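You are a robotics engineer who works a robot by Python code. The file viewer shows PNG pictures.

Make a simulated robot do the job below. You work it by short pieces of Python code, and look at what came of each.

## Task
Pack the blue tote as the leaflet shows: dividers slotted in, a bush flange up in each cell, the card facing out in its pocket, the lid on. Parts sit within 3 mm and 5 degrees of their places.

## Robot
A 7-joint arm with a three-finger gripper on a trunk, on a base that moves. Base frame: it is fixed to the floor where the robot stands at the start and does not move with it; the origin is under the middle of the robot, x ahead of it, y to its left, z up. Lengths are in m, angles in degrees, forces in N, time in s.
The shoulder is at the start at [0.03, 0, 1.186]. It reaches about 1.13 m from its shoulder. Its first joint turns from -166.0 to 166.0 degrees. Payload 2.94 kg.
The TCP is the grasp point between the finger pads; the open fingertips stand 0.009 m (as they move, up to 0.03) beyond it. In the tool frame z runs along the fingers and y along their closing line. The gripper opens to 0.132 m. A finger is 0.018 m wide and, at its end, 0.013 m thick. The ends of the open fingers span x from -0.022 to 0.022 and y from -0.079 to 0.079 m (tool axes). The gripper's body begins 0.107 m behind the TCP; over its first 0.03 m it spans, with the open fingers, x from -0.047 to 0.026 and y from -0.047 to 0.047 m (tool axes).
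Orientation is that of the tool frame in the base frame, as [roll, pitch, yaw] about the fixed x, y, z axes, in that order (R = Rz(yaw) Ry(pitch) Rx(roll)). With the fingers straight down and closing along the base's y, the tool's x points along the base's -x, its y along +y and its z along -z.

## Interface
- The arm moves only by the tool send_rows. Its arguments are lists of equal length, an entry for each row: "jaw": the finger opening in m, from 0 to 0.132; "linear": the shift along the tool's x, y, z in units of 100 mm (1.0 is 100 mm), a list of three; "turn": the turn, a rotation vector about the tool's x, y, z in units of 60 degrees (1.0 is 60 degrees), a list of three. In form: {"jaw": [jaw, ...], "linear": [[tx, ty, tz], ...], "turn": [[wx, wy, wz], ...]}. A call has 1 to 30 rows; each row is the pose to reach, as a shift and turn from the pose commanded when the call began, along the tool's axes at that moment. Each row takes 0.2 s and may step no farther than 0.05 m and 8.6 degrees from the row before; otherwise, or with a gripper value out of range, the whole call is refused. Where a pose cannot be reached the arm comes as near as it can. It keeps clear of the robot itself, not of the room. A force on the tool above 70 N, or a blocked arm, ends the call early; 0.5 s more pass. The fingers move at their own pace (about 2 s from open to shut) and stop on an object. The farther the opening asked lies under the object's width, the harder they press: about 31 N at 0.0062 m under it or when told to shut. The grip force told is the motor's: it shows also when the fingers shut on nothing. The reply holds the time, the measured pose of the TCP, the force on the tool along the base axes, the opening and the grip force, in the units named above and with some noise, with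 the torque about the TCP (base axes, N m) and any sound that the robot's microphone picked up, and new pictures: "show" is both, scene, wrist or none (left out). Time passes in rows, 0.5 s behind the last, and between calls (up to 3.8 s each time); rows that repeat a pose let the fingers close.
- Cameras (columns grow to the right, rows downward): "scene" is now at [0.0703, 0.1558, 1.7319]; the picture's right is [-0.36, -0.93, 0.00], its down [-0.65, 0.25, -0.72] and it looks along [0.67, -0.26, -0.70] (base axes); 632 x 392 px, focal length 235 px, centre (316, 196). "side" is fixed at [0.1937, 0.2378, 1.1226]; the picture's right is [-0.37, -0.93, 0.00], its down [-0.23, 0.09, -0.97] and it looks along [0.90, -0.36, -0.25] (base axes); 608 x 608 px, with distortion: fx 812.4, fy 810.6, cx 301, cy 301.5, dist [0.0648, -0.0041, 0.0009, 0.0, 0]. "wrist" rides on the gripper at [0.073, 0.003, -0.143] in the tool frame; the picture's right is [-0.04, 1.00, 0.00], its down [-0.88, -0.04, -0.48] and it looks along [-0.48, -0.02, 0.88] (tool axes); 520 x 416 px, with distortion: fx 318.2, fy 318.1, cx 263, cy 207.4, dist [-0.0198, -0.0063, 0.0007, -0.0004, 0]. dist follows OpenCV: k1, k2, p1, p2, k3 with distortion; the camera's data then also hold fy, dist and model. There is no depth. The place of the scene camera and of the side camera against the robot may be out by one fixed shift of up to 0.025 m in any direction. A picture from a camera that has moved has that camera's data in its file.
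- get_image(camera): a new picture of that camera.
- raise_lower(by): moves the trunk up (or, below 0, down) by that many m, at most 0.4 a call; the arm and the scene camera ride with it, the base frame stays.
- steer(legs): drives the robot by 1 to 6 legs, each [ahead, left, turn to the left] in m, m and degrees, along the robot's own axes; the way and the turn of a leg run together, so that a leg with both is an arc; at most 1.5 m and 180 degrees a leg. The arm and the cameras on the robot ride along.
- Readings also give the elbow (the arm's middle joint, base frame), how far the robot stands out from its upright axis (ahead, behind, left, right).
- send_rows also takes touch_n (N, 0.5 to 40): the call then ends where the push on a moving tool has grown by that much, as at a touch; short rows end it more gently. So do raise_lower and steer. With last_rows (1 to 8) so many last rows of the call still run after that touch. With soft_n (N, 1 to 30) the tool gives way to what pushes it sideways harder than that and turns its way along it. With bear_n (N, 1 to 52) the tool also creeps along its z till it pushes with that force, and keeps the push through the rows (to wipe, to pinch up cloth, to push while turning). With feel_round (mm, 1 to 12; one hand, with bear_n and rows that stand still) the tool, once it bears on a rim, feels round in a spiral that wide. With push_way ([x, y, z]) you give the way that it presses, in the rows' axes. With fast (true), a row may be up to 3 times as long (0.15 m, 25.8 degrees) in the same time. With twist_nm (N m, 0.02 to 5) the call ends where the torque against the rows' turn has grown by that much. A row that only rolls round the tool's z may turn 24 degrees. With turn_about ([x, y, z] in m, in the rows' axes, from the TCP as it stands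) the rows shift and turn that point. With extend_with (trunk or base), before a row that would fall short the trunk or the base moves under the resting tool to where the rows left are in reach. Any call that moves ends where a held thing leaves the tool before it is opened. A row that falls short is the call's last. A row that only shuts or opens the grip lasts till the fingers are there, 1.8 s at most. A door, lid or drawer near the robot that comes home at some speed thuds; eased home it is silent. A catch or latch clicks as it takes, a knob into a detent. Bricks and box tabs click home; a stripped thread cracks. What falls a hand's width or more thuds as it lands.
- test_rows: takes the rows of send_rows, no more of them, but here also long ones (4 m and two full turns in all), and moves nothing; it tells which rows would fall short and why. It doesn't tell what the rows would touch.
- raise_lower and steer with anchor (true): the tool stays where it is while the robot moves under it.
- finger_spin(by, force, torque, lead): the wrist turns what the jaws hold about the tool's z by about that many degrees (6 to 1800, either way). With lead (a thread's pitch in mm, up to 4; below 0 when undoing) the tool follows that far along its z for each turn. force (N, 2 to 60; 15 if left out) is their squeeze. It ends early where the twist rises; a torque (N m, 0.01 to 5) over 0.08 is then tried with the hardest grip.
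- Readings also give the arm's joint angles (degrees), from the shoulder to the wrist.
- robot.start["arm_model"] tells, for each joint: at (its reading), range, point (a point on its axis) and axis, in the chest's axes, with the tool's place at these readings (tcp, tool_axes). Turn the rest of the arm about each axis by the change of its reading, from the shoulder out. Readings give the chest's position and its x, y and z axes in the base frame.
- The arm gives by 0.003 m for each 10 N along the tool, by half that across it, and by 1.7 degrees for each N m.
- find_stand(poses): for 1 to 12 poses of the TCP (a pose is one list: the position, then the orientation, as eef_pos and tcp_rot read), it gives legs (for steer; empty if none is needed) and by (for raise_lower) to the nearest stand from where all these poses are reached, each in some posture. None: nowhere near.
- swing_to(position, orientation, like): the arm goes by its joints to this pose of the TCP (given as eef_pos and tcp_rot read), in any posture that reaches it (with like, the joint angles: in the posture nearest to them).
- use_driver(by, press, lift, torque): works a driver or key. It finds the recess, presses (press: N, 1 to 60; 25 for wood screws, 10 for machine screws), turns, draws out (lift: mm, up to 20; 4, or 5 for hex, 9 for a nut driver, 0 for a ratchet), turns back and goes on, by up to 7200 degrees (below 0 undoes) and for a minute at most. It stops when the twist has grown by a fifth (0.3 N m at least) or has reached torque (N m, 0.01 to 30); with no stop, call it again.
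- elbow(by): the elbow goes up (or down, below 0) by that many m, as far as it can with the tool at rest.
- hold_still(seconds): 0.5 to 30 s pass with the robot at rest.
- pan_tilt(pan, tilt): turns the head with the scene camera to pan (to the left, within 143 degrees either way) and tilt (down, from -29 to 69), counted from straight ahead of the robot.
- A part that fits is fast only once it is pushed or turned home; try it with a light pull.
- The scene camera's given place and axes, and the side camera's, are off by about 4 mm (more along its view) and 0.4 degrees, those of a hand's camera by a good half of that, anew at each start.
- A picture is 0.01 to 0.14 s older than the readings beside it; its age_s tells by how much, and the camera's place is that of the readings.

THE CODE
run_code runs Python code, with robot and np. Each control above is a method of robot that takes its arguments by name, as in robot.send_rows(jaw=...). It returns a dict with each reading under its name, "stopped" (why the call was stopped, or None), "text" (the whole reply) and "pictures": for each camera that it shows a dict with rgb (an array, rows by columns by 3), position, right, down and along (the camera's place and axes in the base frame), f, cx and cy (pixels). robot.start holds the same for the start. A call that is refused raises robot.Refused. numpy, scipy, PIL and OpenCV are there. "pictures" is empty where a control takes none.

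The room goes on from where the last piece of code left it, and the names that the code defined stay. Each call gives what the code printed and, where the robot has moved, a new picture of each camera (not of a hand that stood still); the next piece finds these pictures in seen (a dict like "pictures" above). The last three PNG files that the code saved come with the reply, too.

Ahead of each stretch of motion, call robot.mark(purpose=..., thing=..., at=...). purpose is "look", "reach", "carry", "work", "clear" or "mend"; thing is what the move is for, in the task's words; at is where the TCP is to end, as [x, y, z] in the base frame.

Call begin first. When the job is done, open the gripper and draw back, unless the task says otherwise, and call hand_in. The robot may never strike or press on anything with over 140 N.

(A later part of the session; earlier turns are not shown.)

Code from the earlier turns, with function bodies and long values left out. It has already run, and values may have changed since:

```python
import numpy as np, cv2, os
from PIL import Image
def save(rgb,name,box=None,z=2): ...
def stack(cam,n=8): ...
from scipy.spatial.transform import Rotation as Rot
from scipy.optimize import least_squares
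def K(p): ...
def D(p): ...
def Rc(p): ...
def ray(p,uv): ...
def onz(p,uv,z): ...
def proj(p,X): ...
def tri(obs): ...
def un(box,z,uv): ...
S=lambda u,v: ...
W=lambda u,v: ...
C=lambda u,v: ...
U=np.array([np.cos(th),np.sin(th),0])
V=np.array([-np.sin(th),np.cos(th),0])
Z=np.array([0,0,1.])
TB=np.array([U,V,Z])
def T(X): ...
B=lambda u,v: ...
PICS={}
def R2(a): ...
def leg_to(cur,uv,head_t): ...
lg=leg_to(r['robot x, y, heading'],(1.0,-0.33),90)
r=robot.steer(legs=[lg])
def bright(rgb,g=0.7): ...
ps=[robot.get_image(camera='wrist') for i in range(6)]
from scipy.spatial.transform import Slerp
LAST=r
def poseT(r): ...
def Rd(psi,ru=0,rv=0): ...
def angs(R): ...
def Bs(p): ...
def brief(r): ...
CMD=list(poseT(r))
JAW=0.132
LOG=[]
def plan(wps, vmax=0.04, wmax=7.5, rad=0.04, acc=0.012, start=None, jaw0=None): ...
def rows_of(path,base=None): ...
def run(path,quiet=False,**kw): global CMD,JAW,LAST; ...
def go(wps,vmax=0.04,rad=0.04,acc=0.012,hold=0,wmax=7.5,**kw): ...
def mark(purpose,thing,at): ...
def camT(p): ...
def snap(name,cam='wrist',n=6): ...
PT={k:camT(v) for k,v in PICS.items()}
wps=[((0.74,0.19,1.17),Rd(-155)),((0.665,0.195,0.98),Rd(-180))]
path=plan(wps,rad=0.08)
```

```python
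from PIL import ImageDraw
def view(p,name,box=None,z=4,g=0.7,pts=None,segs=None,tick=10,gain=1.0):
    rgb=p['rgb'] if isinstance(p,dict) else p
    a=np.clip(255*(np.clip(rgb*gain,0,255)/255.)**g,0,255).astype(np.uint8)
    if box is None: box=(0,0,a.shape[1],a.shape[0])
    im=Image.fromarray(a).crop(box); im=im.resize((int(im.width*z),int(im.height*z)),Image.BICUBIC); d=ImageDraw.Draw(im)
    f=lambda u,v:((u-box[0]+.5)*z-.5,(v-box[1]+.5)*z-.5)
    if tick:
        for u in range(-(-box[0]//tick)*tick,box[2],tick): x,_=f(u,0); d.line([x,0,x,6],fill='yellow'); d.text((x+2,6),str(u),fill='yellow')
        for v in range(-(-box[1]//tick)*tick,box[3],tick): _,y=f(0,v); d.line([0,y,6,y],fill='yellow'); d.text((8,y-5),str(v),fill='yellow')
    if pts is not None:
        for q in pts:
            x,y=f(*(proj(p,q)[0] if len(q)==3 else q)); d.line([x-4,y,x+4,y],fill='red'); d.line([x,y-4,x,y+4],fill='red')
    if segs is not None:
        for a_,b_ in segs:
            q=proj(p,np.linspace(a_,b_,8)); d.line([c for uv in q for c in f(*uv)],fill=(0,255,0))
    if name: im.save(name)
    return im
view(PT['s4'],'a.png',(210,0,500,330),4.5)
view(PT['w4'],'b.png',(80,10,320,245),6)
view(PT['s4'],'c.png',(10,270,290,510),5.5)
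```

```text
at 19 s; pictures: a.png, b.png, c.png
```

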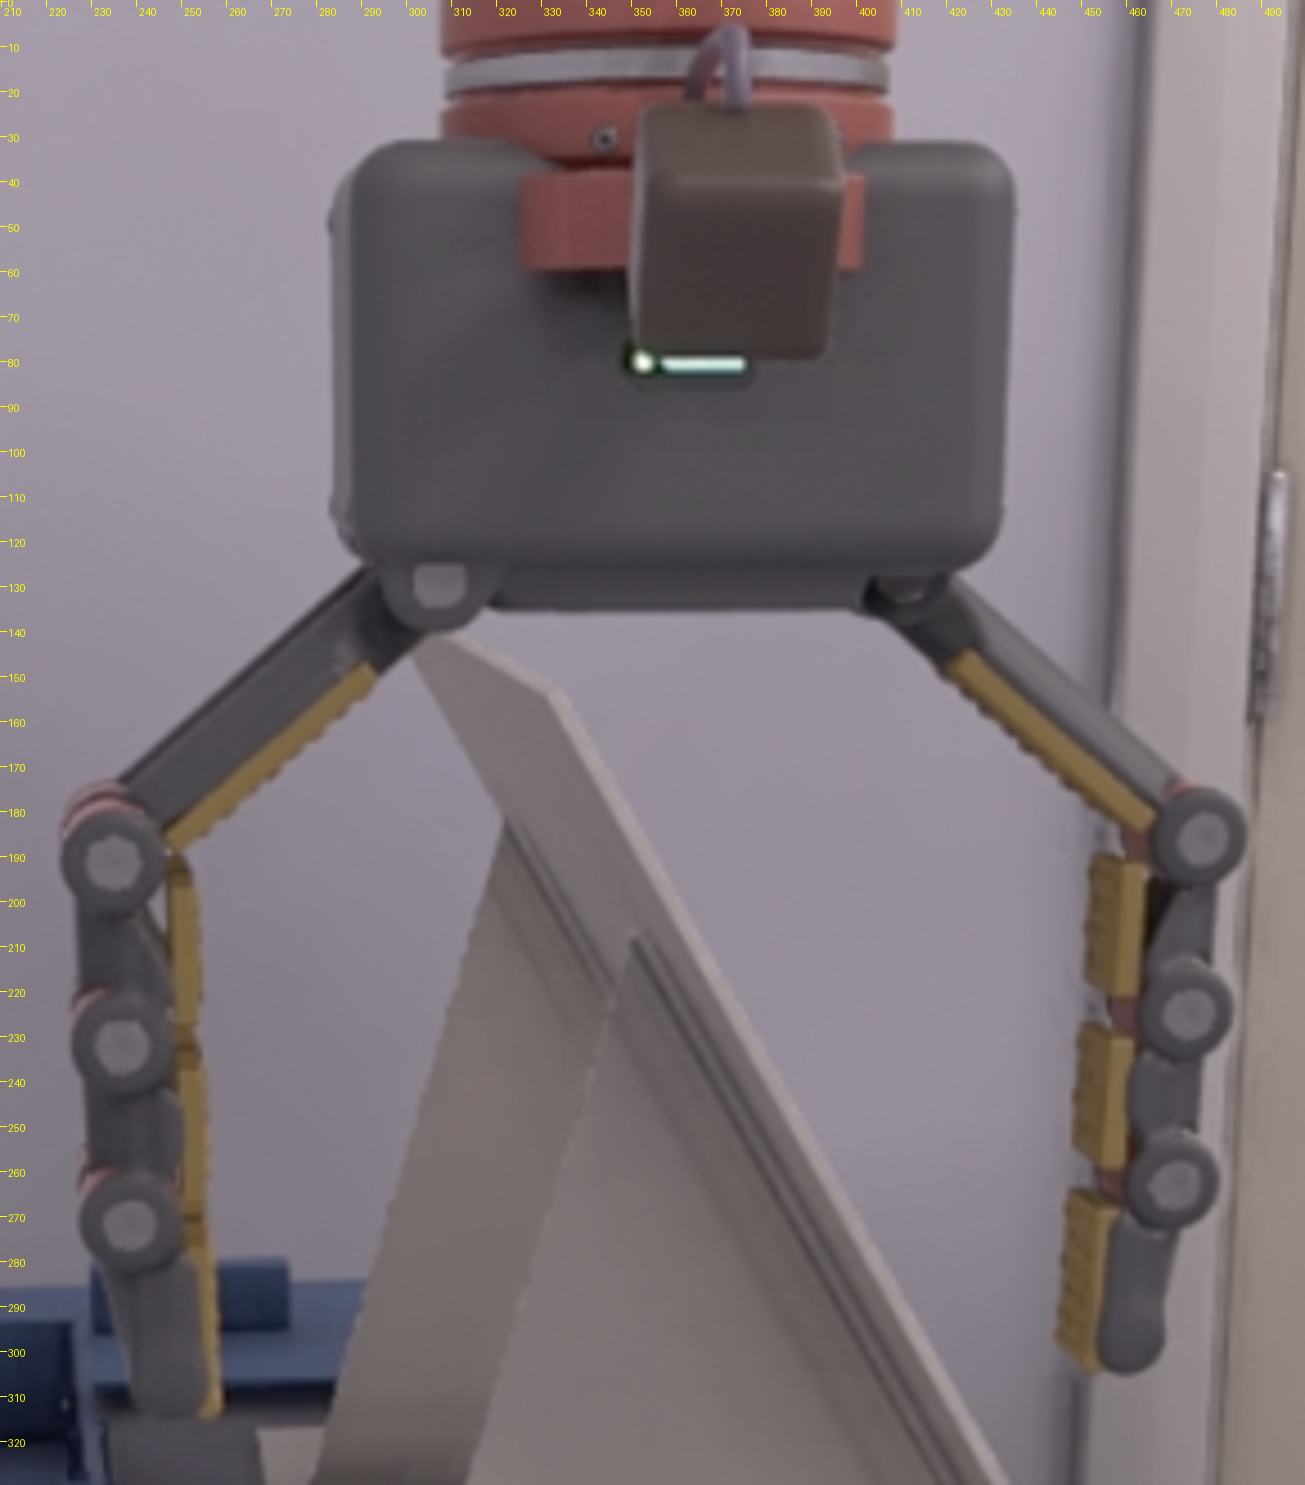

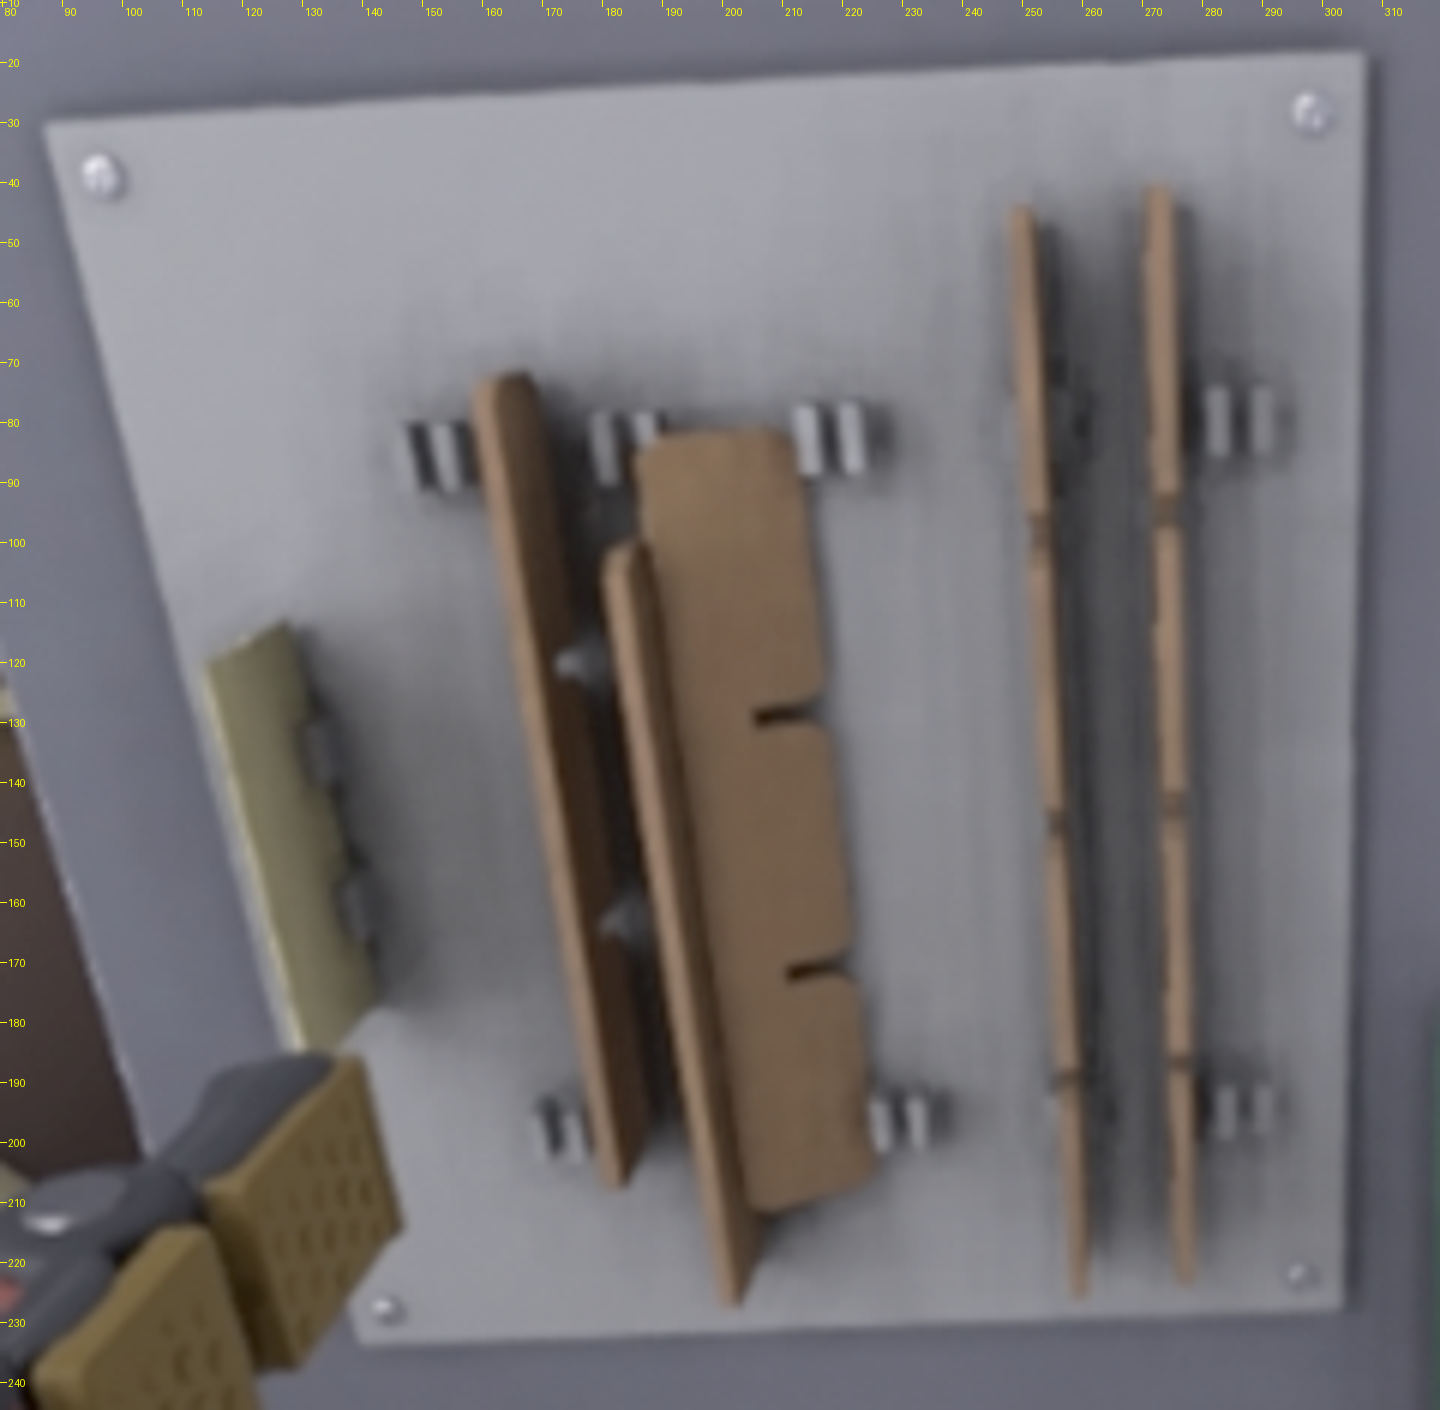

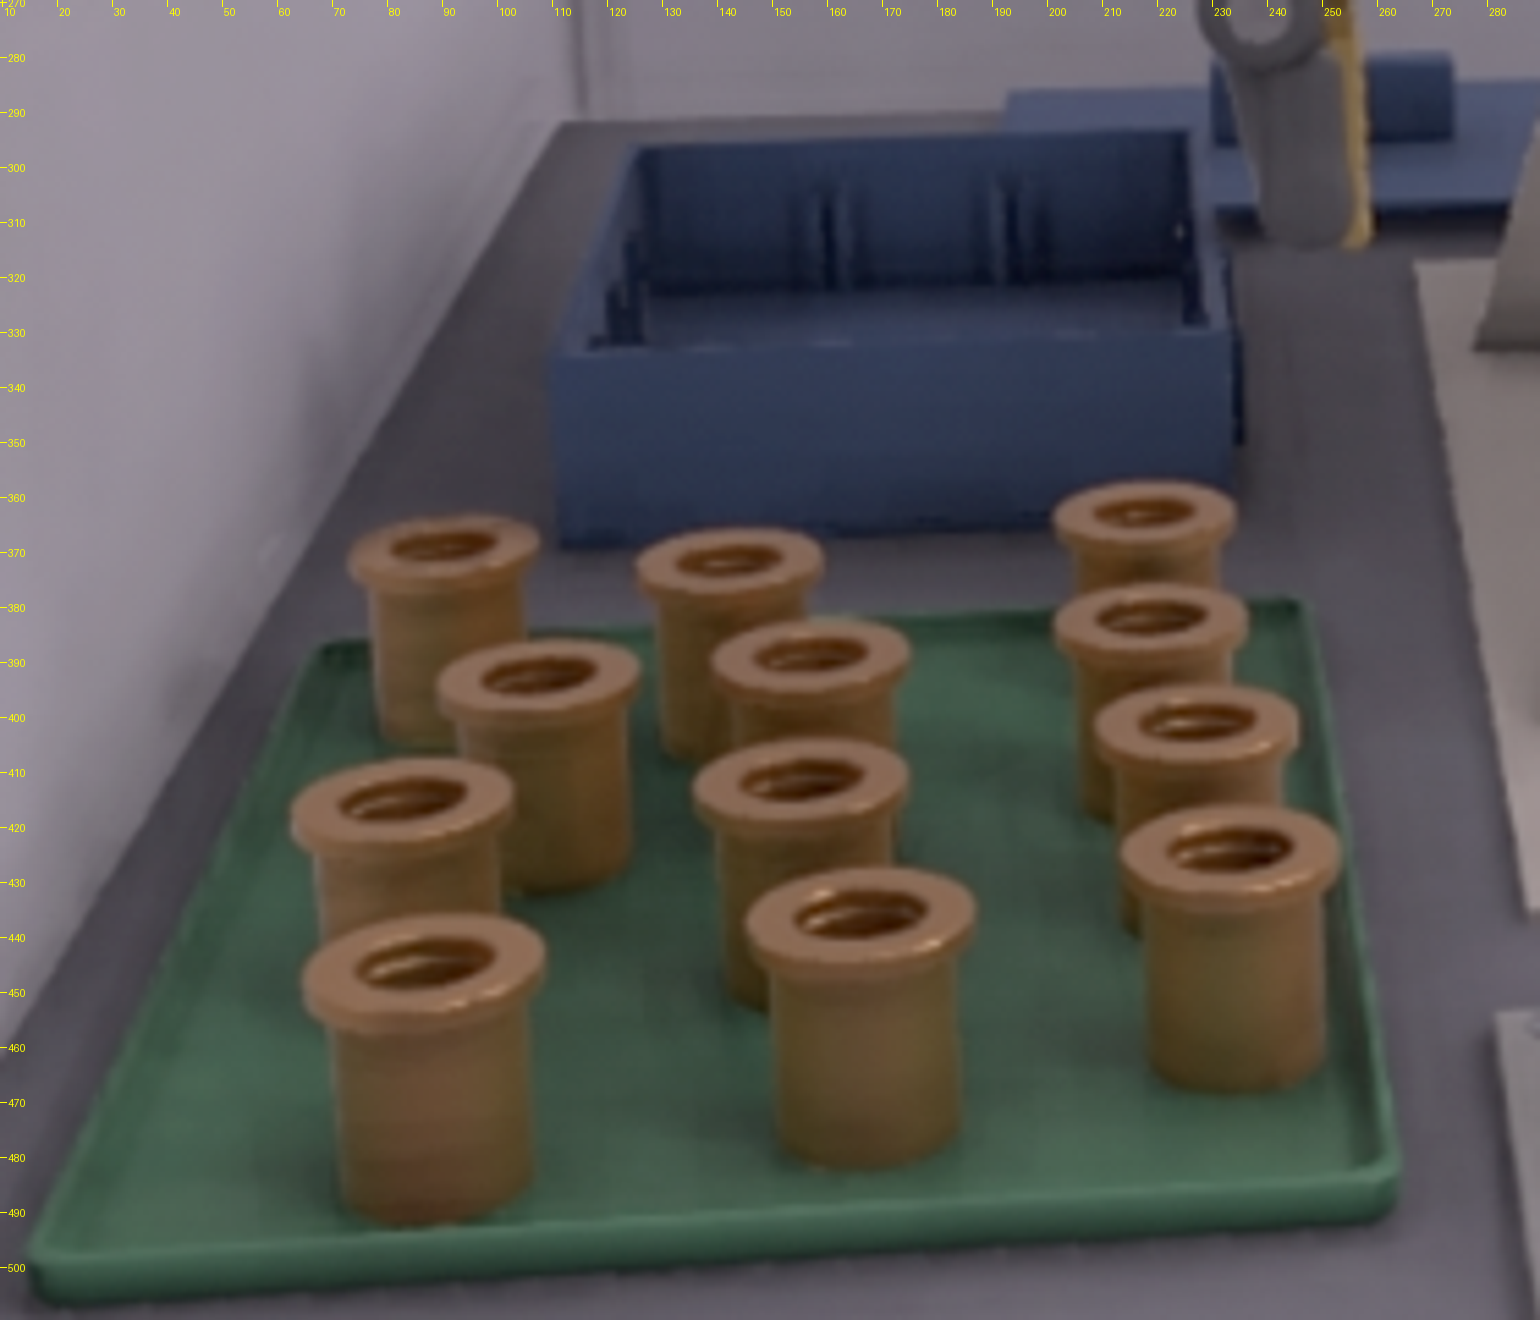

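```python
PT['w3']['tool']=poseT(r)
# nominal hand camera in tool frame
def camtool(p):
    t,R=p['tool']; return R.T@(p['position']-t),R.T@Rc(p)
for k in('w3','w4'): print(camtool(PT[k]))
OBS=[]  # (pic, name, uv)
def add(pic,box,z,d):
    for n,uv in d.items(): OBS.append((pic,n,np.array(un(box,z,uv))))
add('s4',(10,270),5.5,dict(b00=(1231,850),b01=(1197,721),b02=(1151,618),b03=(1145,513),b10=(861,916),b11=(801,781),b12=(811,655),b13=(730,561),b20=(425,964),b21=(403,798),b22=(540,676),b23=(444,547),st_nl=(1530,920),t_nl=(549,353),t_nr=(1233,327)))
add('s4',(280,410),4.5,dict(snl=(157,830),snr=(1423,772),sfr=(968,173),sfl=(50,208),pnl=(112,877),pfl=(10,198),pfr=(995,160)))
add('w4',(80,10),6,dict(snr=(102,177),snl=(1313,113),sfr=(386,1310),sfl=(1300,1275),pnl=(1366,52),pfr=(358,1345),pfl=(1343,1307)))
add('w4',(0,0),3,dict(b00=(1037,696),b01=(1040,814),b02=(1048,912),b03=(1041,1010),b12=(1195,882),b13=(1221,971),st_nl=(889,768)))
add('w3',(0,0),3,dict(b03=(879,521),b02=(985,515),b01=(1080,497),b13=(912,639),b12=(1001,607),b11=(1100,599),b23=(888,715),b22=(1005,675),b21=(1093,690),snl=(1517,370),pnl=(1524,385),t_nl=(714,720),t_nr=(694,507)))
TOBS=[]
def addt(pic,box,z,d):
    for n,uv in d.items(): TOBS.append((pic,n,np.array(un(box,z,uv))))
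addt('s4',(210,0),4.5,dict(P0=(113,862),P1=(122,1047),P2=(130,1224),M0=(1201,835),M1=(1188,1012),M2=(1174,1182)))
addt('w4',(0,0),3,dict(P2=(1337,515),P1=(1448,594),M2=(275,633),M1=(175,729),M0=(38,867)))
CT0=camtool(PT['w4']); SIDE0=(PT['s4']['position'].copy(),Rc(PT['s4']))
def mkcam(p,pos,R):
    q=dict(p); q['position']=pos; q['right'],q['down'],q['along']=R.T; return q
def rv(x): return Rot.from_rotvec(x).as_matrix()
def ba(verbose=True):
    names=sorted({n for _,n,_ in OBS if sum(m==n for _,m,_ in OBS)>1}); obs=[o for o in OBS if o[1] in names]
    pics=sorted({k for k,_,_ in OBS+TOBS}); tp=sorted({k[1:] for k in pics})
    X0=np.array([tri([(PT[k],uv) for k,m,uv in obs if m==n])[0] for n in names])
    def unpack(x):
        ds,dw,f=x[:6],x[6:12],x[12:17]; e=x[17:17+6*len(tp)].reshape(-1,6); X=x[17+6*len(tp):].reshape(-1,3)
        side=(SIDE0[0]+ds[:3],rv(ds[3:])@SIDE0[1]); ct=(CT0[0]+dw[:3],rv(dw[3:])@CT0[1]); cams={};tools={}
        for k in pics:
            t,R=PT[k]['tool']; ee=e[tp.index(k[1:])]; t=t+ee[:3]; R=rv(ee[3:])@R; tools[k]=(t,R)
            cams[k]=mkcam(PT[k],*side) if k[0]=='s' else mkcam(PT[k],t+R@ct[0],R@ct[1])
        return ds,dw,f,e,X,side,ct,cams,tools
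    def res(x,show=False):
        ds,dw,f,e,X,side,ct,cams,tools=unpack(x); o=[]
        for k,n,uv in obs:
            d=proj(cams[k],X[names.index(n)])[0]-uv; o+=list(d/0.4)
            if show and np.abs(d).max()>0.6: print('  ',k,n,d.round(2))
        for k,n,uv in TOBS:
            q=np.array([f[0]+(0.013 if n[0]=='P' else 0),f[1]*(1 if n[0]=='P' else -1),f[2+int(n[1])]]); t,R=tools[k]
            d=proj(cams[k],t+R@q)[0]-uv; o+=list(d/0.7)
            if show: print('  ',k,n,d.round(2))
        o+=list(ds[:3]/0.012)+list(ds[3:]/0.006)+list(dw[:3]/0.002)+list(dw[3:]/0.004)
        for ee in e: o+=list(ee[:3]/0.0005)+list(ee[3:]/0.0017)
        return np.array(o)
    x0=np.r_[np.zeros(12),[0.01,0.077,-0.075,-0.05,-0.02],np.zeros(6*len(tp)),X0.ravel()]
    so=least_squares(res,x0,x_scale=1e-3,loss='soft_l1',f_scale=2)
    res(so.x,verbose); ds,dw,f,e,X,side,ct,cams,tools=unpack(so.x)
    if verbose: print('cost',so.cost,'side',ds[:3]*1e3,np.degrees(ds[3:]),'wrist',dw[:3]*1e3,np.degrees(dw[3:]),'finger',f,'\n',np.c_[e[:,:3]*1e3,np.degrees(e[:,3:])].round(2))
    return dict(zip(names,X)),side,ct,cams
PTS,SIDE,CT,CAMS=ba()
for n,X in PTS.items(): print(n,X)
```

```text
(array([ 0.0737,  0.0051, -0.1434]), array([[-0.0426, -0.8781, -0.4765],
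       [ 0.9991, -0.0365, -0.0221],
       [ 0.002 , -0.477 ,  0.8789]]))
(array([ 0.0739,  0.0045, -0.1443]), array([[-0.0444, -0.8783, -0.476 ],
       [ 0.999 , -0.0389, -0.0214],
       [ 0.0002, -0.4765,  0.8792]]))
   w4 st_nl [-0.61 -0.1 ]
   w3 pnl [ 0.02 -0.73]
   w3 t_nr [ 0.04 -0.99]
   s4 P0 [ 1.07 -0.11]
   s4 P1 [-0.02 -0.53]
   s4 P2 [-0.93 -0.08]
   s4 M0 [-0.83  0.49]
   s4 M1 [-0.12  0.09]
   s4 M2 [0.91 0.43]
   w4 P2 [ 0.32 -0.58]
   w4 P1 [-0.25  0.16]
   w4 M2 [-1.01 -0.36]
   w4 M1 [0.29 0.  ]
   w4 M0 [0.28 0.6 ]
cost 21.744521850999803 side [  7.2208  -6.1041 -10.4423] [ 0.1541  0.0474 -0.017 ] wrist [ 0.7927 -1.4703 -0.2661] [ 0.0717  0.2983 -0.1443] finger [ 0.008   0.0798 -0.069  -0.0428 -0.0165] 
 [[ 0.03 -0.   -0.02  0.01 -0.01 -0.01]
 [-0.04  0.01  0.03 -0.02  0.    0.01]]
b00 [0.7803 0.2793 0.833 ]
b01 [0.8351 0.2846 0.8333]
b02 [0.8878 0.2928 0.8329]
b03 [0.9477 0.2947 0.8327]
b11 [0.8167 0.3491 0.8327]
b12 [0.8747 0.3521 0.8327]
b13 [0.9272 0.3717 0.8327]
b21 [0.8143 0.412  0.8334]
b22 [0.8697 0.3984 0.8329]
b23 [0.9414 0.426  0.8325]
pfl [0.7955 0.2371 0.7965]
pfr [0.7968 0.0355 0.7961]
pnl [0.5748 0.2371 0.7965]
sfl [0.7871 0.2292 0.7979]
sfr [0.7876 0.0441 0.7978]
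snl [0.5827 0.2295 0.7981]
snr [0.5827 0.0439 0.7978]
st_nl [0.8409 0.2286 0.7923]
t_nl [1.0507 0.4214 0.8379]
t_nr [1.0505 0.2775 0.8396]
at 19 s; pictures: none, as the robot has not moved
```

```python
def fix(p):
    # corrected camera for a picture
    if p['f']>800: return mkcam(p,*SIDE)
    if p['f']<300: return p
    R=Rc(p)@CT0[1].T; t=p['position']-R@CT0[0]
    q=mkcam(p,t+R@CT[0],R@CT[1]); q['toolc']=(t,R); return q
w4=fix(PT['w4']); s4=fix(PT['s4'])
W4=lambda u,v:un((80,10),6,(u,v))
for n,a,b in [('A1',(1166,509),(279,478)),('A2',(1174,804),(240,340)),('A3',(1180,1062),(208,218)),('Afar',(1186,1278),(181,116)),('B1',(1040,530),(399,465)),('B2',(1055,823),(355,328)),('B3',(1067,1078),(317,212)),('Bfar',(1079,1292),(286,107))]:
    print(n,tri([(w4,W4(*a)),(s4,S(*b))]))
print('A bottom',onz(s4,S(316,776),0.7963),'B bottom',onz(s4,S(447,761),0.7963))
view(s4,'a.png',(295,425,400,590),9)
view(s4,'b.png',(370,420,555,570),8)
```

```text
A1 (array([0.6355, 0.205 , 0.8225]), [array([-0.1, -0. ]), array([-0.1, -0. ])])
A2 (array([0.6818, 0.2052, 0.8223]), [array([-0., -0.]), array([-0., -0.])])
A3 (array([0.7278, 0.2051, 0.8228]), [array([0., 0.]), array([0., 0.])])
Afar (array([0.7714, 0.2052, 0.8234]), [array([-0., -0.]), array([-0., -0.])])
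B1 (array([0.6378, 0.1857, 0.8226]), [array([-0.1, -0. ]), array([-0.1, -0. ])])
B2 (array([0.6841, 0.1855, 0.8225]), [array([-0.2, -0. ]), array([-0.2, -0. ])])
B3 (array([0.7305, 0.1851, 0.8219]), [array([-0.2, -0. ]), array([-0.2, -0. ])])
Bfar (array([0.7734, 0.185 , 0.8236]), [array([-0.3, -0. ]), array([-0.4, -0. ])])
A bottom [0.5963 0.2046 0.7963] B bottom [0.5983 0.1848 0.7963]
at 19 s; pictures: a.png, b.png
```

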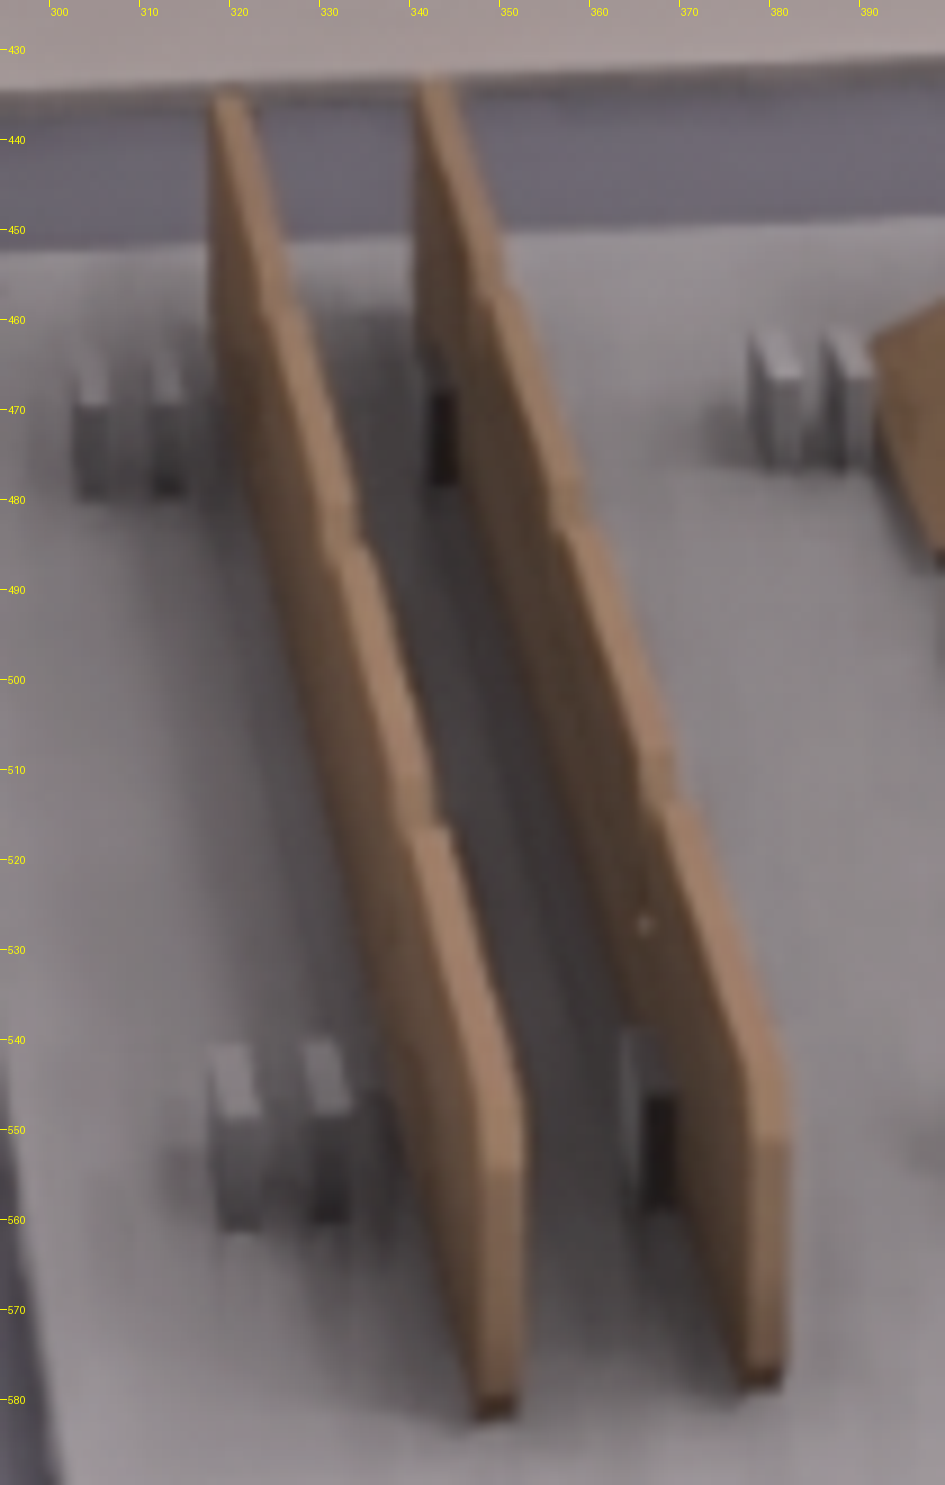

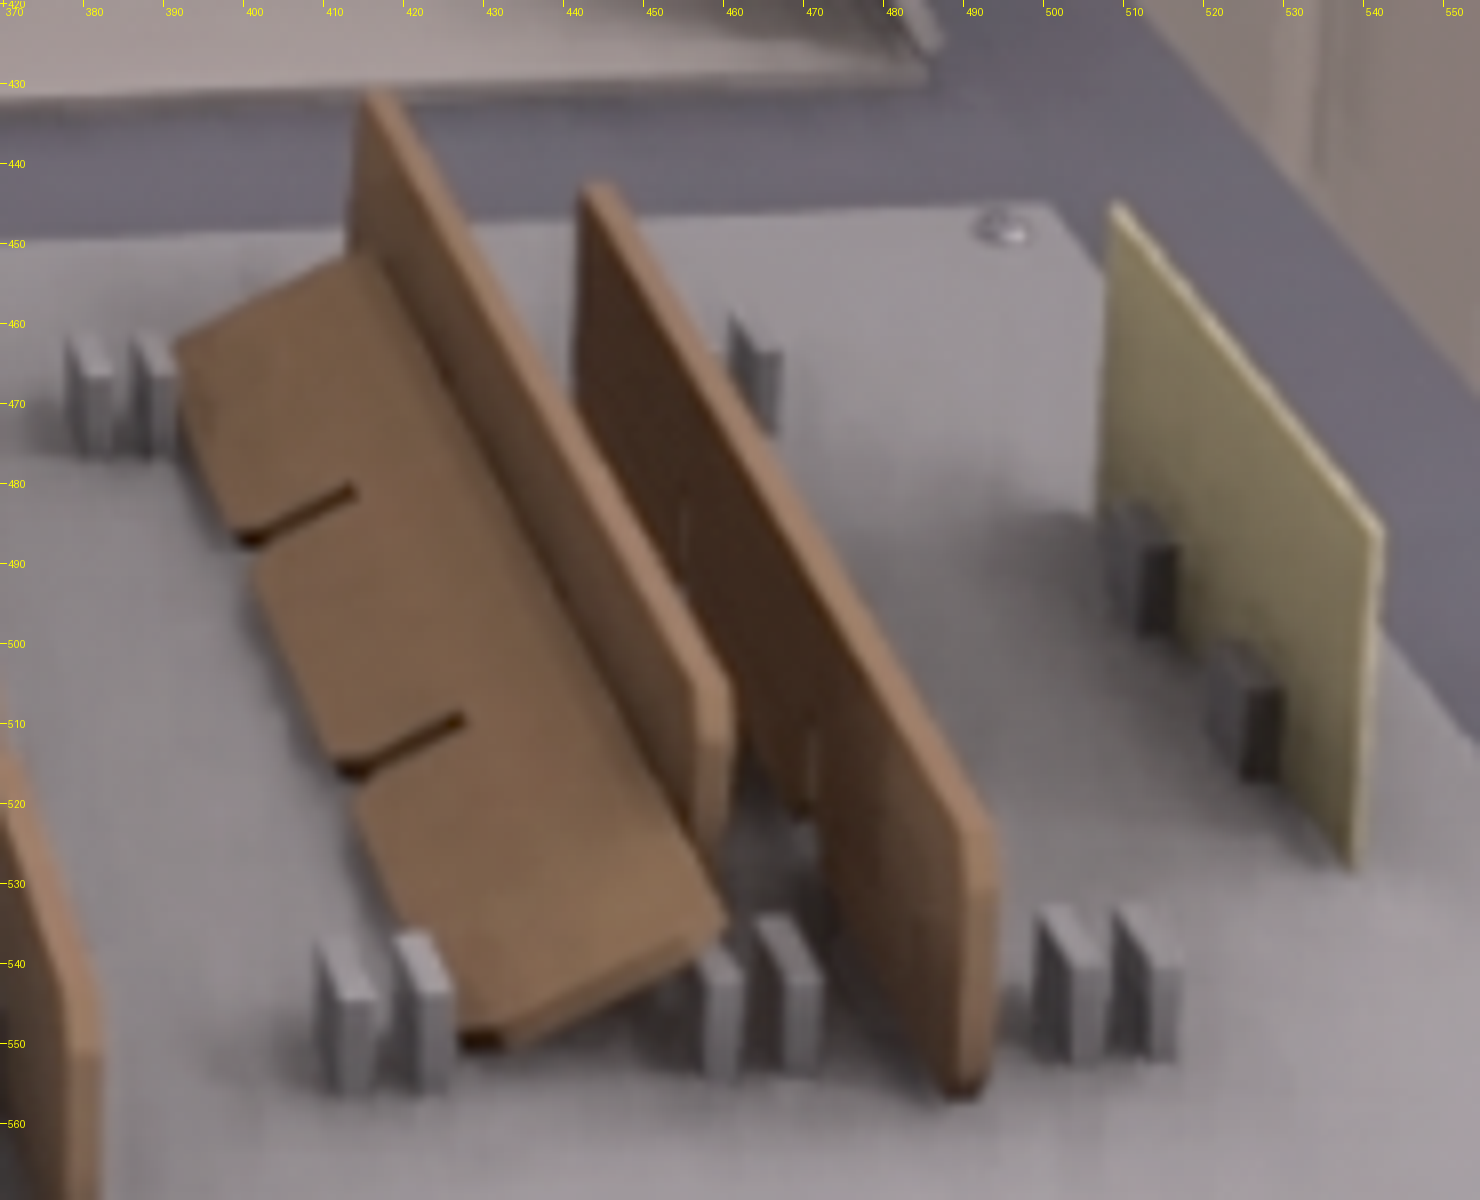

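```python
OFF=np.array([-0.001,-0.0008,0.0015])  # measured minus commanded
go([(np.array([0.6818,0.2051,0.872])-OFF,Rd(-180,-0.1,0.1),0.0075)],vmax=0.014,acc=0.005,hold=2)
def look(tag,side=True,n=6):
    w=fix(snap('w'+tag,n=n)); t,R=w['toolc']
    print('cam-derived tool',t,angs(R).round(2),' minus cmd',((t-CMD[0])*1e3).round(1))
    return (w,fix(snap('s'+tag,'side',n=n))) if side else w
w5,s5=look('5')
view(s5,'a.png',(280,330,410,590),6)
view(w5,'b.png',None,3,tick=20)
```

```text
t 21.6 stop None P [0.684  0.2054 0.8722] ang [-179.9   -0.     0.1] F [ 0.2 -0.1 -0.3] M [-0.04 -0.    0.02] w 0.0071 gf 0.0 q [-32.1, 38.2, 37.6, 77.9, 0.3, 26.0, 121.8]
    ['mean force: [0.15, 0.06, -0.4]', "joints allow a turn about the tool's z of: [50.0, -290.0]"]
   meas-cmd mm [ 1.2 -0.5  1.7] deg [0.1 0.  0.1]
cam-derived tool [0.6833 0.2049 0.8699] [-179.86    0.05    0.13]  minus cmd [ 0.5 -1.  -0.6]
at 22 s; pictures: scene, wrist, side, a.png, b.png
```

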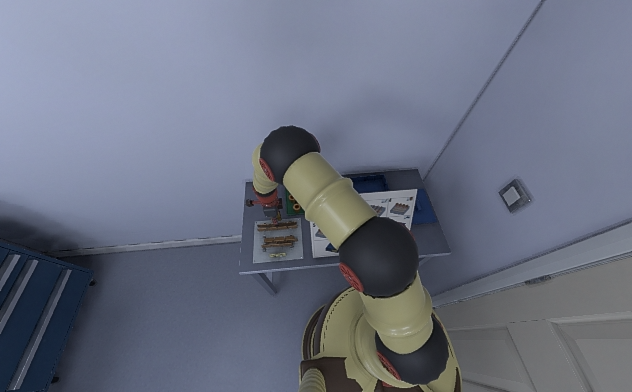

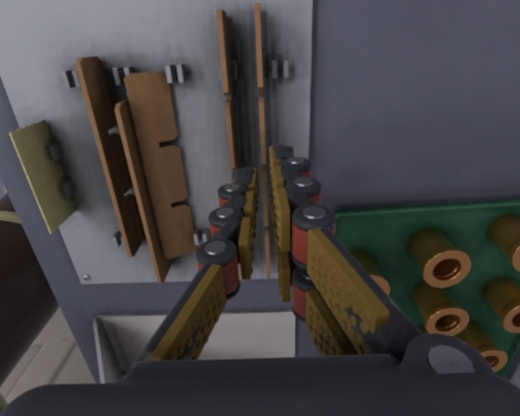

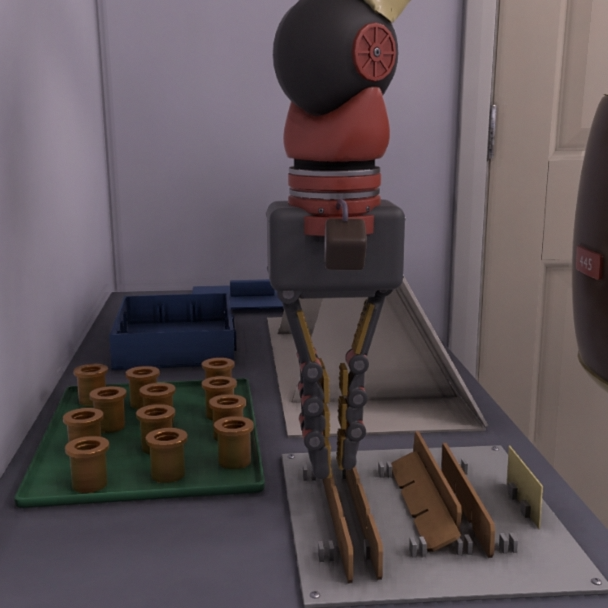

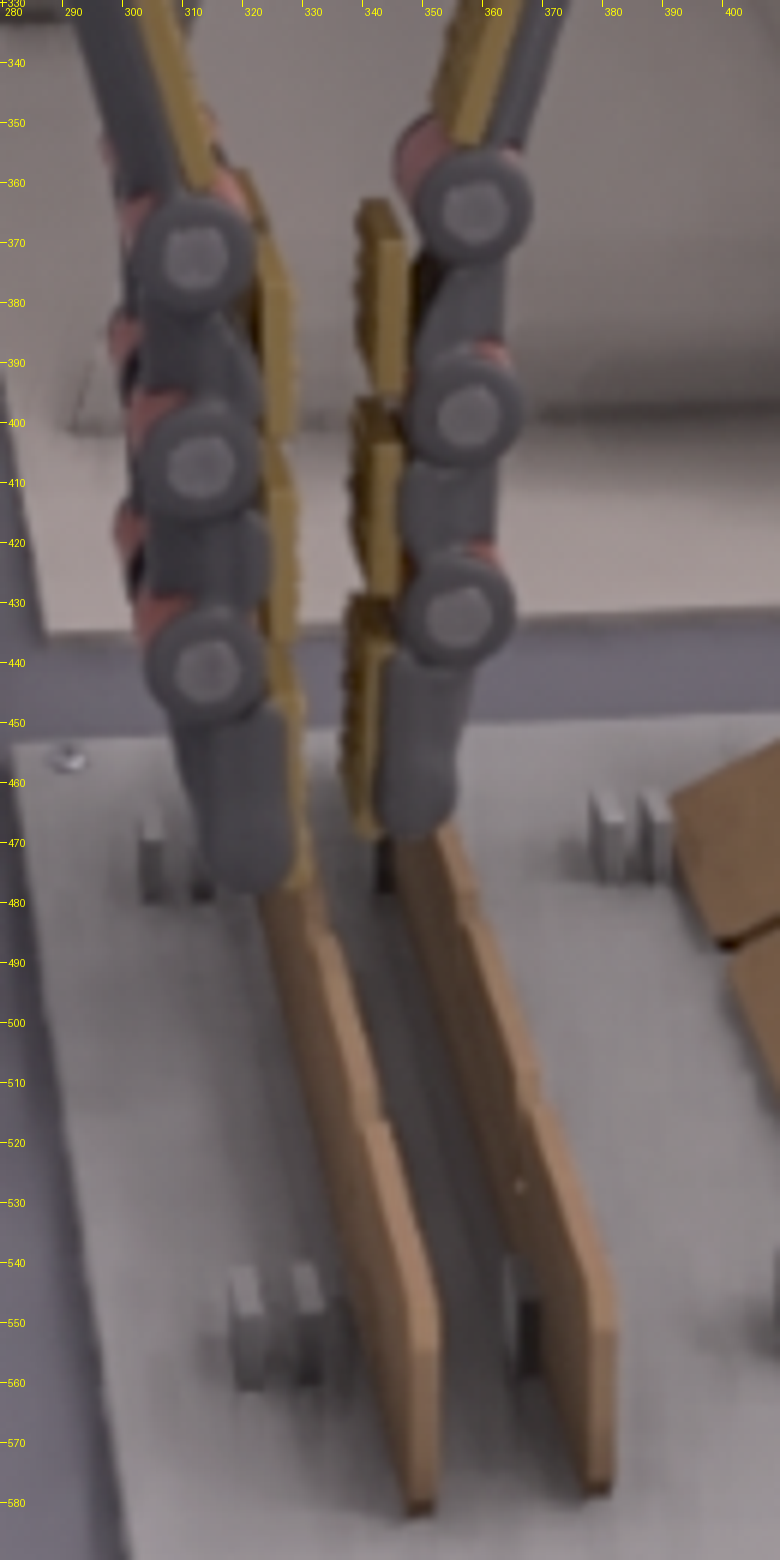

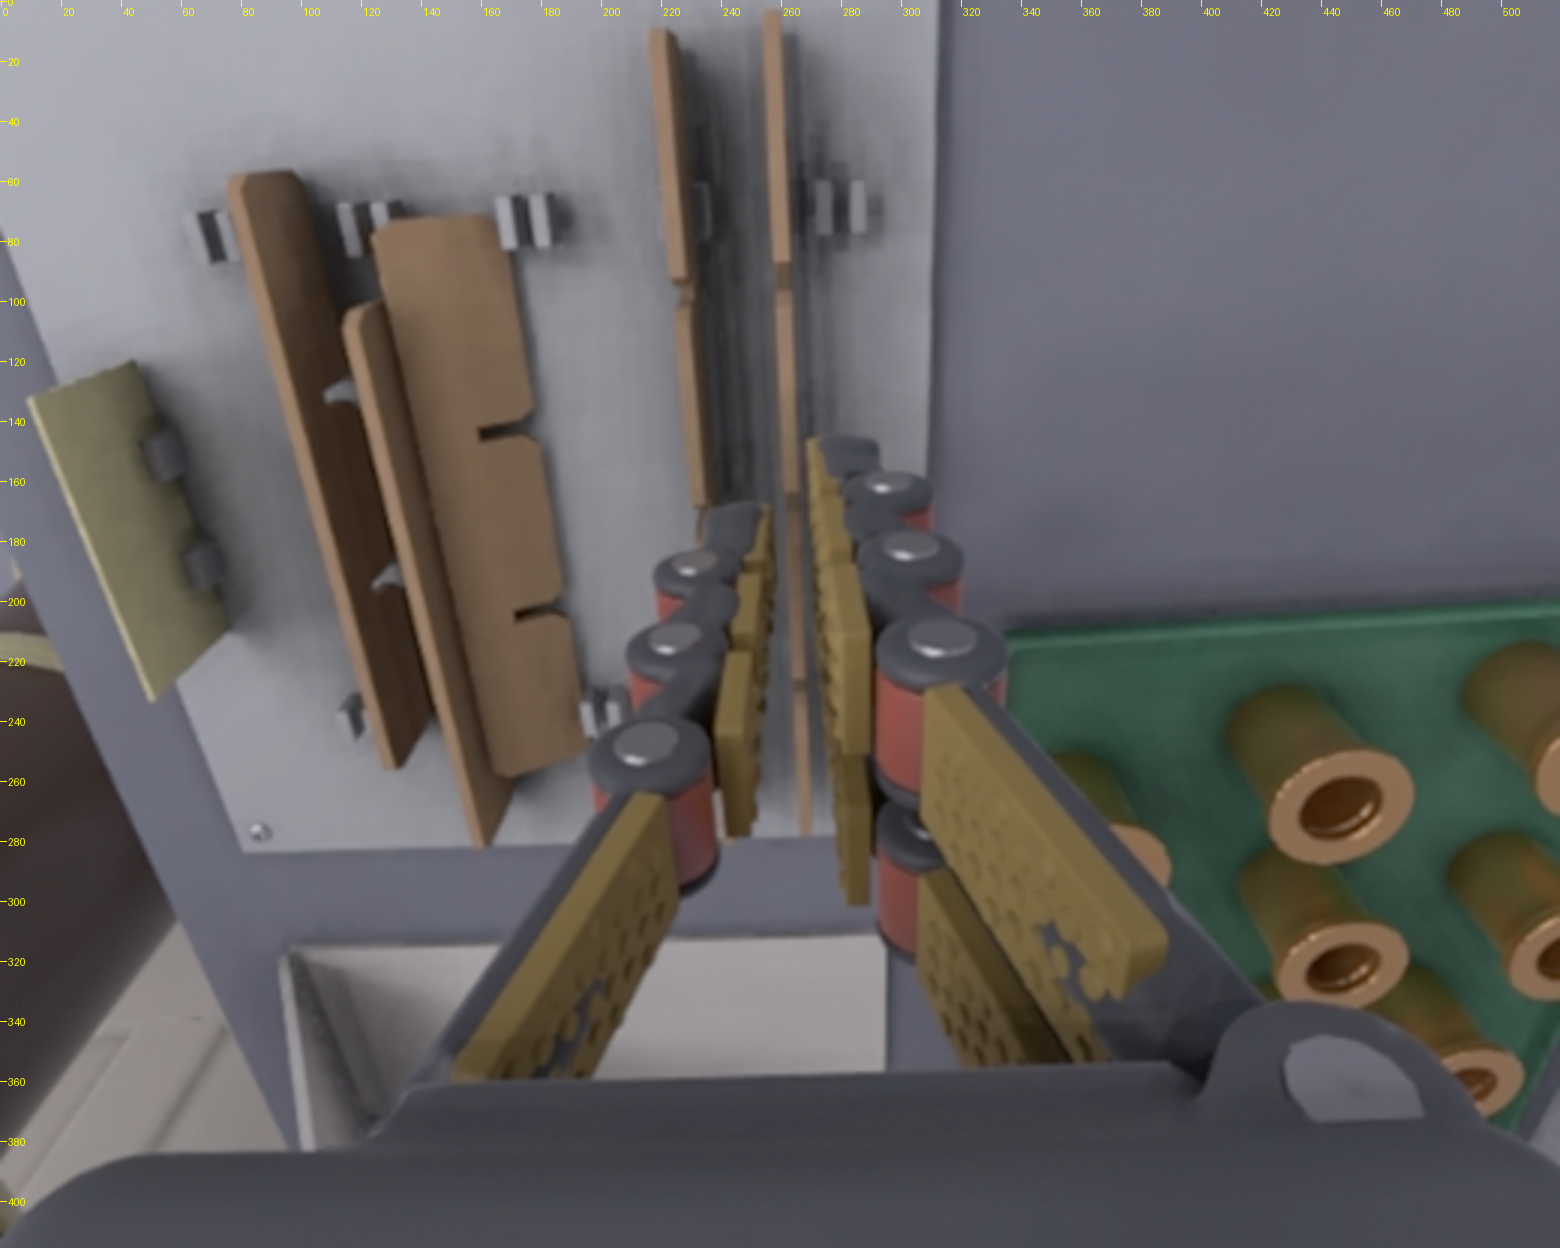

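```python
add('w4',(80,10),6,dict(A1=(1166,509),A2=(1174,804),A3=(1180,1062),B1=(1040,530)))
add('s4',(280,410),4.5,dict(A1=(279,478),A2=(240,340),A3=(208,218),B1=(399,465)))
add('w5',(0,0),3,dict(A1=(783,276),A2=(793,502),A3=(800,686),B1=(686,292),sfr=(260,832),pfr=(243,852),st_nl=(885,935),b10=(1340,806),b11=(1342,965)))
addt('s5',(280,330),6,dict(P0=(195,259),P1=(200,466),P2=(207,672),M0=(474,210),M1=(465,417),M2=(460,617),P3=(311,885),M3=(364,838)))
addt('w5',(0,0),3,dict(P0=(942,638),P1=(911,547),P2=(888,482),M0=(645,742),M1=(675,636),M2=(694,564),P3=(808,438),M3=(771,505)))
def camnom(pics):
    c=[camtool(PT[k]) for k in pics]; return np.mean([a for a,_ in c],0),Rot.from_matrix(np.array([b for _,b in c])).mean().as_matrix()
def ba(verbose=True):
    global CT0
    names=sorted({n for _,n,_ in OBS if sum(m==n for _,m,_ in OBS)>1}); obs=[o for o in OBS if o[1] in names]
    pics=sorted({k for k,_,_ in OBS+TOBS}); tp=sorted({k[1:] for k in pics}); fp=sorted({(k[1:],n[1]) for k,n,_ in TOBS})
    CT0=camnom([k for k in PT if k[0]=='w' and 'tool' in PT[k]])
    X0=np.array([tri([(PT[k],uv) for k,m,uv in obs if m==n])[0] for n in names])
    i1=14+2*len(fp); i2=i1+6*len(tp)
    def unpack(x):
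        ds,dw,f=x[:6],x[6:12],x[12:i1]; e=x[i1:i2].reshape(-1,6); X=x[i2:].reshape(-1,3)
        side=(SIDE0[0]+ds[:3],rv(ds[3:])@SIDE0[1]); ct=(CT0[0]+dw[:3],rv(dw[3:])@CT0[1]); cams={};tools={}
        for k in pics:
            t,R=PT[k]['tool']; w=PT['w'+k[1:]]; R2_=Rc(w)@CT0[1].T; t2=w['position']-R2_@CT0[0]
            t=(t+t2)/2; R=rv(Rot.from_matrix(R2_@R.T).as_rotvec()/2)@R
            ee=e[tp.index(k[1:])]; t=t+ee[:3]; R=rv(ee[3:])@R; tools[k]=(t,R)
            cams[k]=mkcam(PT[k],*side) if k[0]=='s' else mkcam(PT[k],t+R@ct[0],R@ct[1])
        return ds,dw,f,e,X,side,ct,cams,tools
    def res(x,show=False):
        ds,dw,f,e,X,side,ct,cams,tools=unpack(x); o=[]
        for k,n,uv in obs:
            d=proj(cams[k],X[names.index(n)])[0]-uv; o+=list(d/0.4)
            if show and np.abs(d).max()>0.7: print('  ',k,n,d.round(2))
        for k,n,uv in TOBS:
            j=2+2*fp.index((k[1:],n[1]))
            q=np.array([f[int(n[1]=='3')]+(0.013 if n[0]=='P' else 0),f[j]*(1 if n[0]=='P' else -1),f[j+1]]); t,R=tools[k]
            d=proj(cams[k],t+R@q)[0]-uv; o+=list(d/0.5)
            if show and np.abs(d).max()>0.7: print('  ',k,n,d.round(2))
        o+=list(ds[:3]/0.012)+list(ds[3:]/0.006)+list(dw[:3]/0.002)+list(dw[3:]/0.004)+[(f[0]-0.009)/0.001,(f[1]-0.009)/0.001]
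        for ee in e: o+=list(ee[:3]/0.0005)+list(ee[3:]/0.0015)
        return np.array(o)
    x0=np.r_[np.zeros(12),[0.009,0.009],np.tile([0.03,-0.02],len(fp)),np.zeros(6*len(tp)),X0.ravel()]
    so=least_squares(res,x0,x_scale=1e-3); so=least_squares(res,so.x,x_scale=1e-3,loss='soft_l1',f_scale=2)
    res(so.x,verbose); ds,dw,f,e,X,side,ct,cams,tools=unpack(so.x)
    if verbose:
        print('cost',so.cost,'side',ds[:3]*1e3,np.degrees(ds[3:]),'wrist',dw[:3]*1e3,np.degrees(dw[3:]),'finger x',f[:2]); print({a:tuple((b*1e3).round(1)) for a,b in zip(fp,f[2:].reshape(-1,2))})
        for k in tp:
            t,R=tools['w'+k]; w=PT['w'+k]; R2_=Rc(w)@CT0[1].T; t2=w['position']-R2_@CT0[0]
            print(k,t,angs(R).round(2),'read-',((w['tool'][0]-t)*1e3).round(1),'pic-',((t2-t)*1e3).round(1),'cmd-',((w['cmd'][0]-t)*1e3).round(1) if 'cmd' in w else '')
    return dict(zip(names,X)),side,ct,cams
PTS,SIDE,CT,CAMS=ba()
for n in('A1','A2','A3','B1','pfl','pnl','b00','t_nl','t_nr','st_nl'): print(n,PTS[n])
```

```text
w3 pnl [-0.09 -0.71]
   w3 t_nr [ 0.04 -0.99]
   s5 M1 [0.72 0.03]
   s5 M3 [-0.82 -0.38]
cost 30.507658826310696 side [  6.9173  -6.6618 -11.9776] [ 0.2573 -0.0978 -0.0126] wrist [ 1.7547 -1.9854 -0.301 ] [-0.0616  0.1957 -0.1516] finger x [0.009  0.0078]
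{('4', '0'): (np.float64(80.2), np.float64(-67.9)), ('4', '1'): (np.float64(79.8), np.float64(-41.9)), ('4', '2'): (np.float64(79.1), np.float64(-16.0)), ('5', '0'): (np.float64(17.7), np.float64(-48.4)), ('5', '1'): (np.float64(17.0), np.float64(-22.2)), ('5', '2'): (np.float64(16.4), np.float64(3.8)), ('5', '3'): (np.float64(3.9), np.float64(33.0))}
3 [0.9909 0.1655 1.1928] [-89.89  -0.23  -0.17] read- [ 0.2 -0.4 -0.1] pic- [-0.2  0.   0.1] cmd- 
4 [0.6642 0.1941 0.9824] [-180.03    0.12   -0.13] read- [-0.2  0.2 -0.7] pic- [-0.1  0.2  0.4] cmd- [ 0.8  0.9 -2.4]
5 [0.6836 0.2052 0.8715] [-179.91   -0.02    0.18] read- [0.5 0.2 0.7] pic- [-0.1 -0.2 -0.5] cmd- [-0.8  0.7 -1. ]
A1 [0.6353 0.2051 0.8226]
A2 [0.6815 0.2053 0.8224]
A3 [0.7276 0.2052 0.823 ]
B1 [0.6375 0.186  0.8226]
pfl [0.7952 0.2372 0.797 ]
pnl [0.5747 0.2372 0.7965]
b00 [0.7799 0.2793 0.8335]
t_nl [1.0498 0.4212 0.8393]
t_nr [1.0497 0.2775 0.8407]
st_nl [0.8409 0.2288 0.7928]
at 22 s; pictures: none, as the robot has not moved
```

```python
def rel(d,R=None,jaw=None): return (CMD[0]+np.array(d,float),R,jaw)
def grip(j,n=1,**kw): return run([(CMD[0].copy(),CMD[1].copy(),j)]*n,**kw)
r=go([rel([-0.0019,0,-0.0255])],vmax=0.006,acc=0.003,touch_n=3)
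if not r['stopped']: r=grip(0.0,2)
w6,s6=look('6')
view(s6,'a.png',(280,380,410,590),7)
```

```text
t 23.3 stop None P [0.6805 0.2045 0.8474] ang [-179.9   -0.     0.1] F [-0.5 -0.3 -0.2] M [ 0.   -0.01 -0.01] w 0.0071 gf 0.1 q [-32.4, 41.0, 37.9, 76.1, 0.3, 24.6, 122.1]
    ["joints allow a turn about the tool's z of: [50.0, -290.0]"]
   meas-cmd mm [-0.4 -1.4  2.4] deg [0.1 0.  0.1]
t 24.5 stop None P [0.6794 0.2056 0.846 ] ang [-179.9   -0.1   -0. ] F [ 0.2 -1.1  0. ] M [0.02 0.01 0.02] w 0.0026 gf 28.4 q [-32.3, 41.1, 37.9, 76.0, 0.2, 24.8, 122.1]
    ['mean force: [0.19, 0.13, 0.26]', "joints allow a turn about the tool's z of: [50.0, -290.0]"]
   meas-cmd mm [-1.5 -0.3  1. ] deg [ 0.  -0.1  0.1]
cam-derived tool [0.6823 0.2034 0.8472] [-179.97   -0.05    0.11]  minus cmd [ 1.4 -2.5  2.2]
at 25 s; pictures: scene, wrist, side, a.png
```

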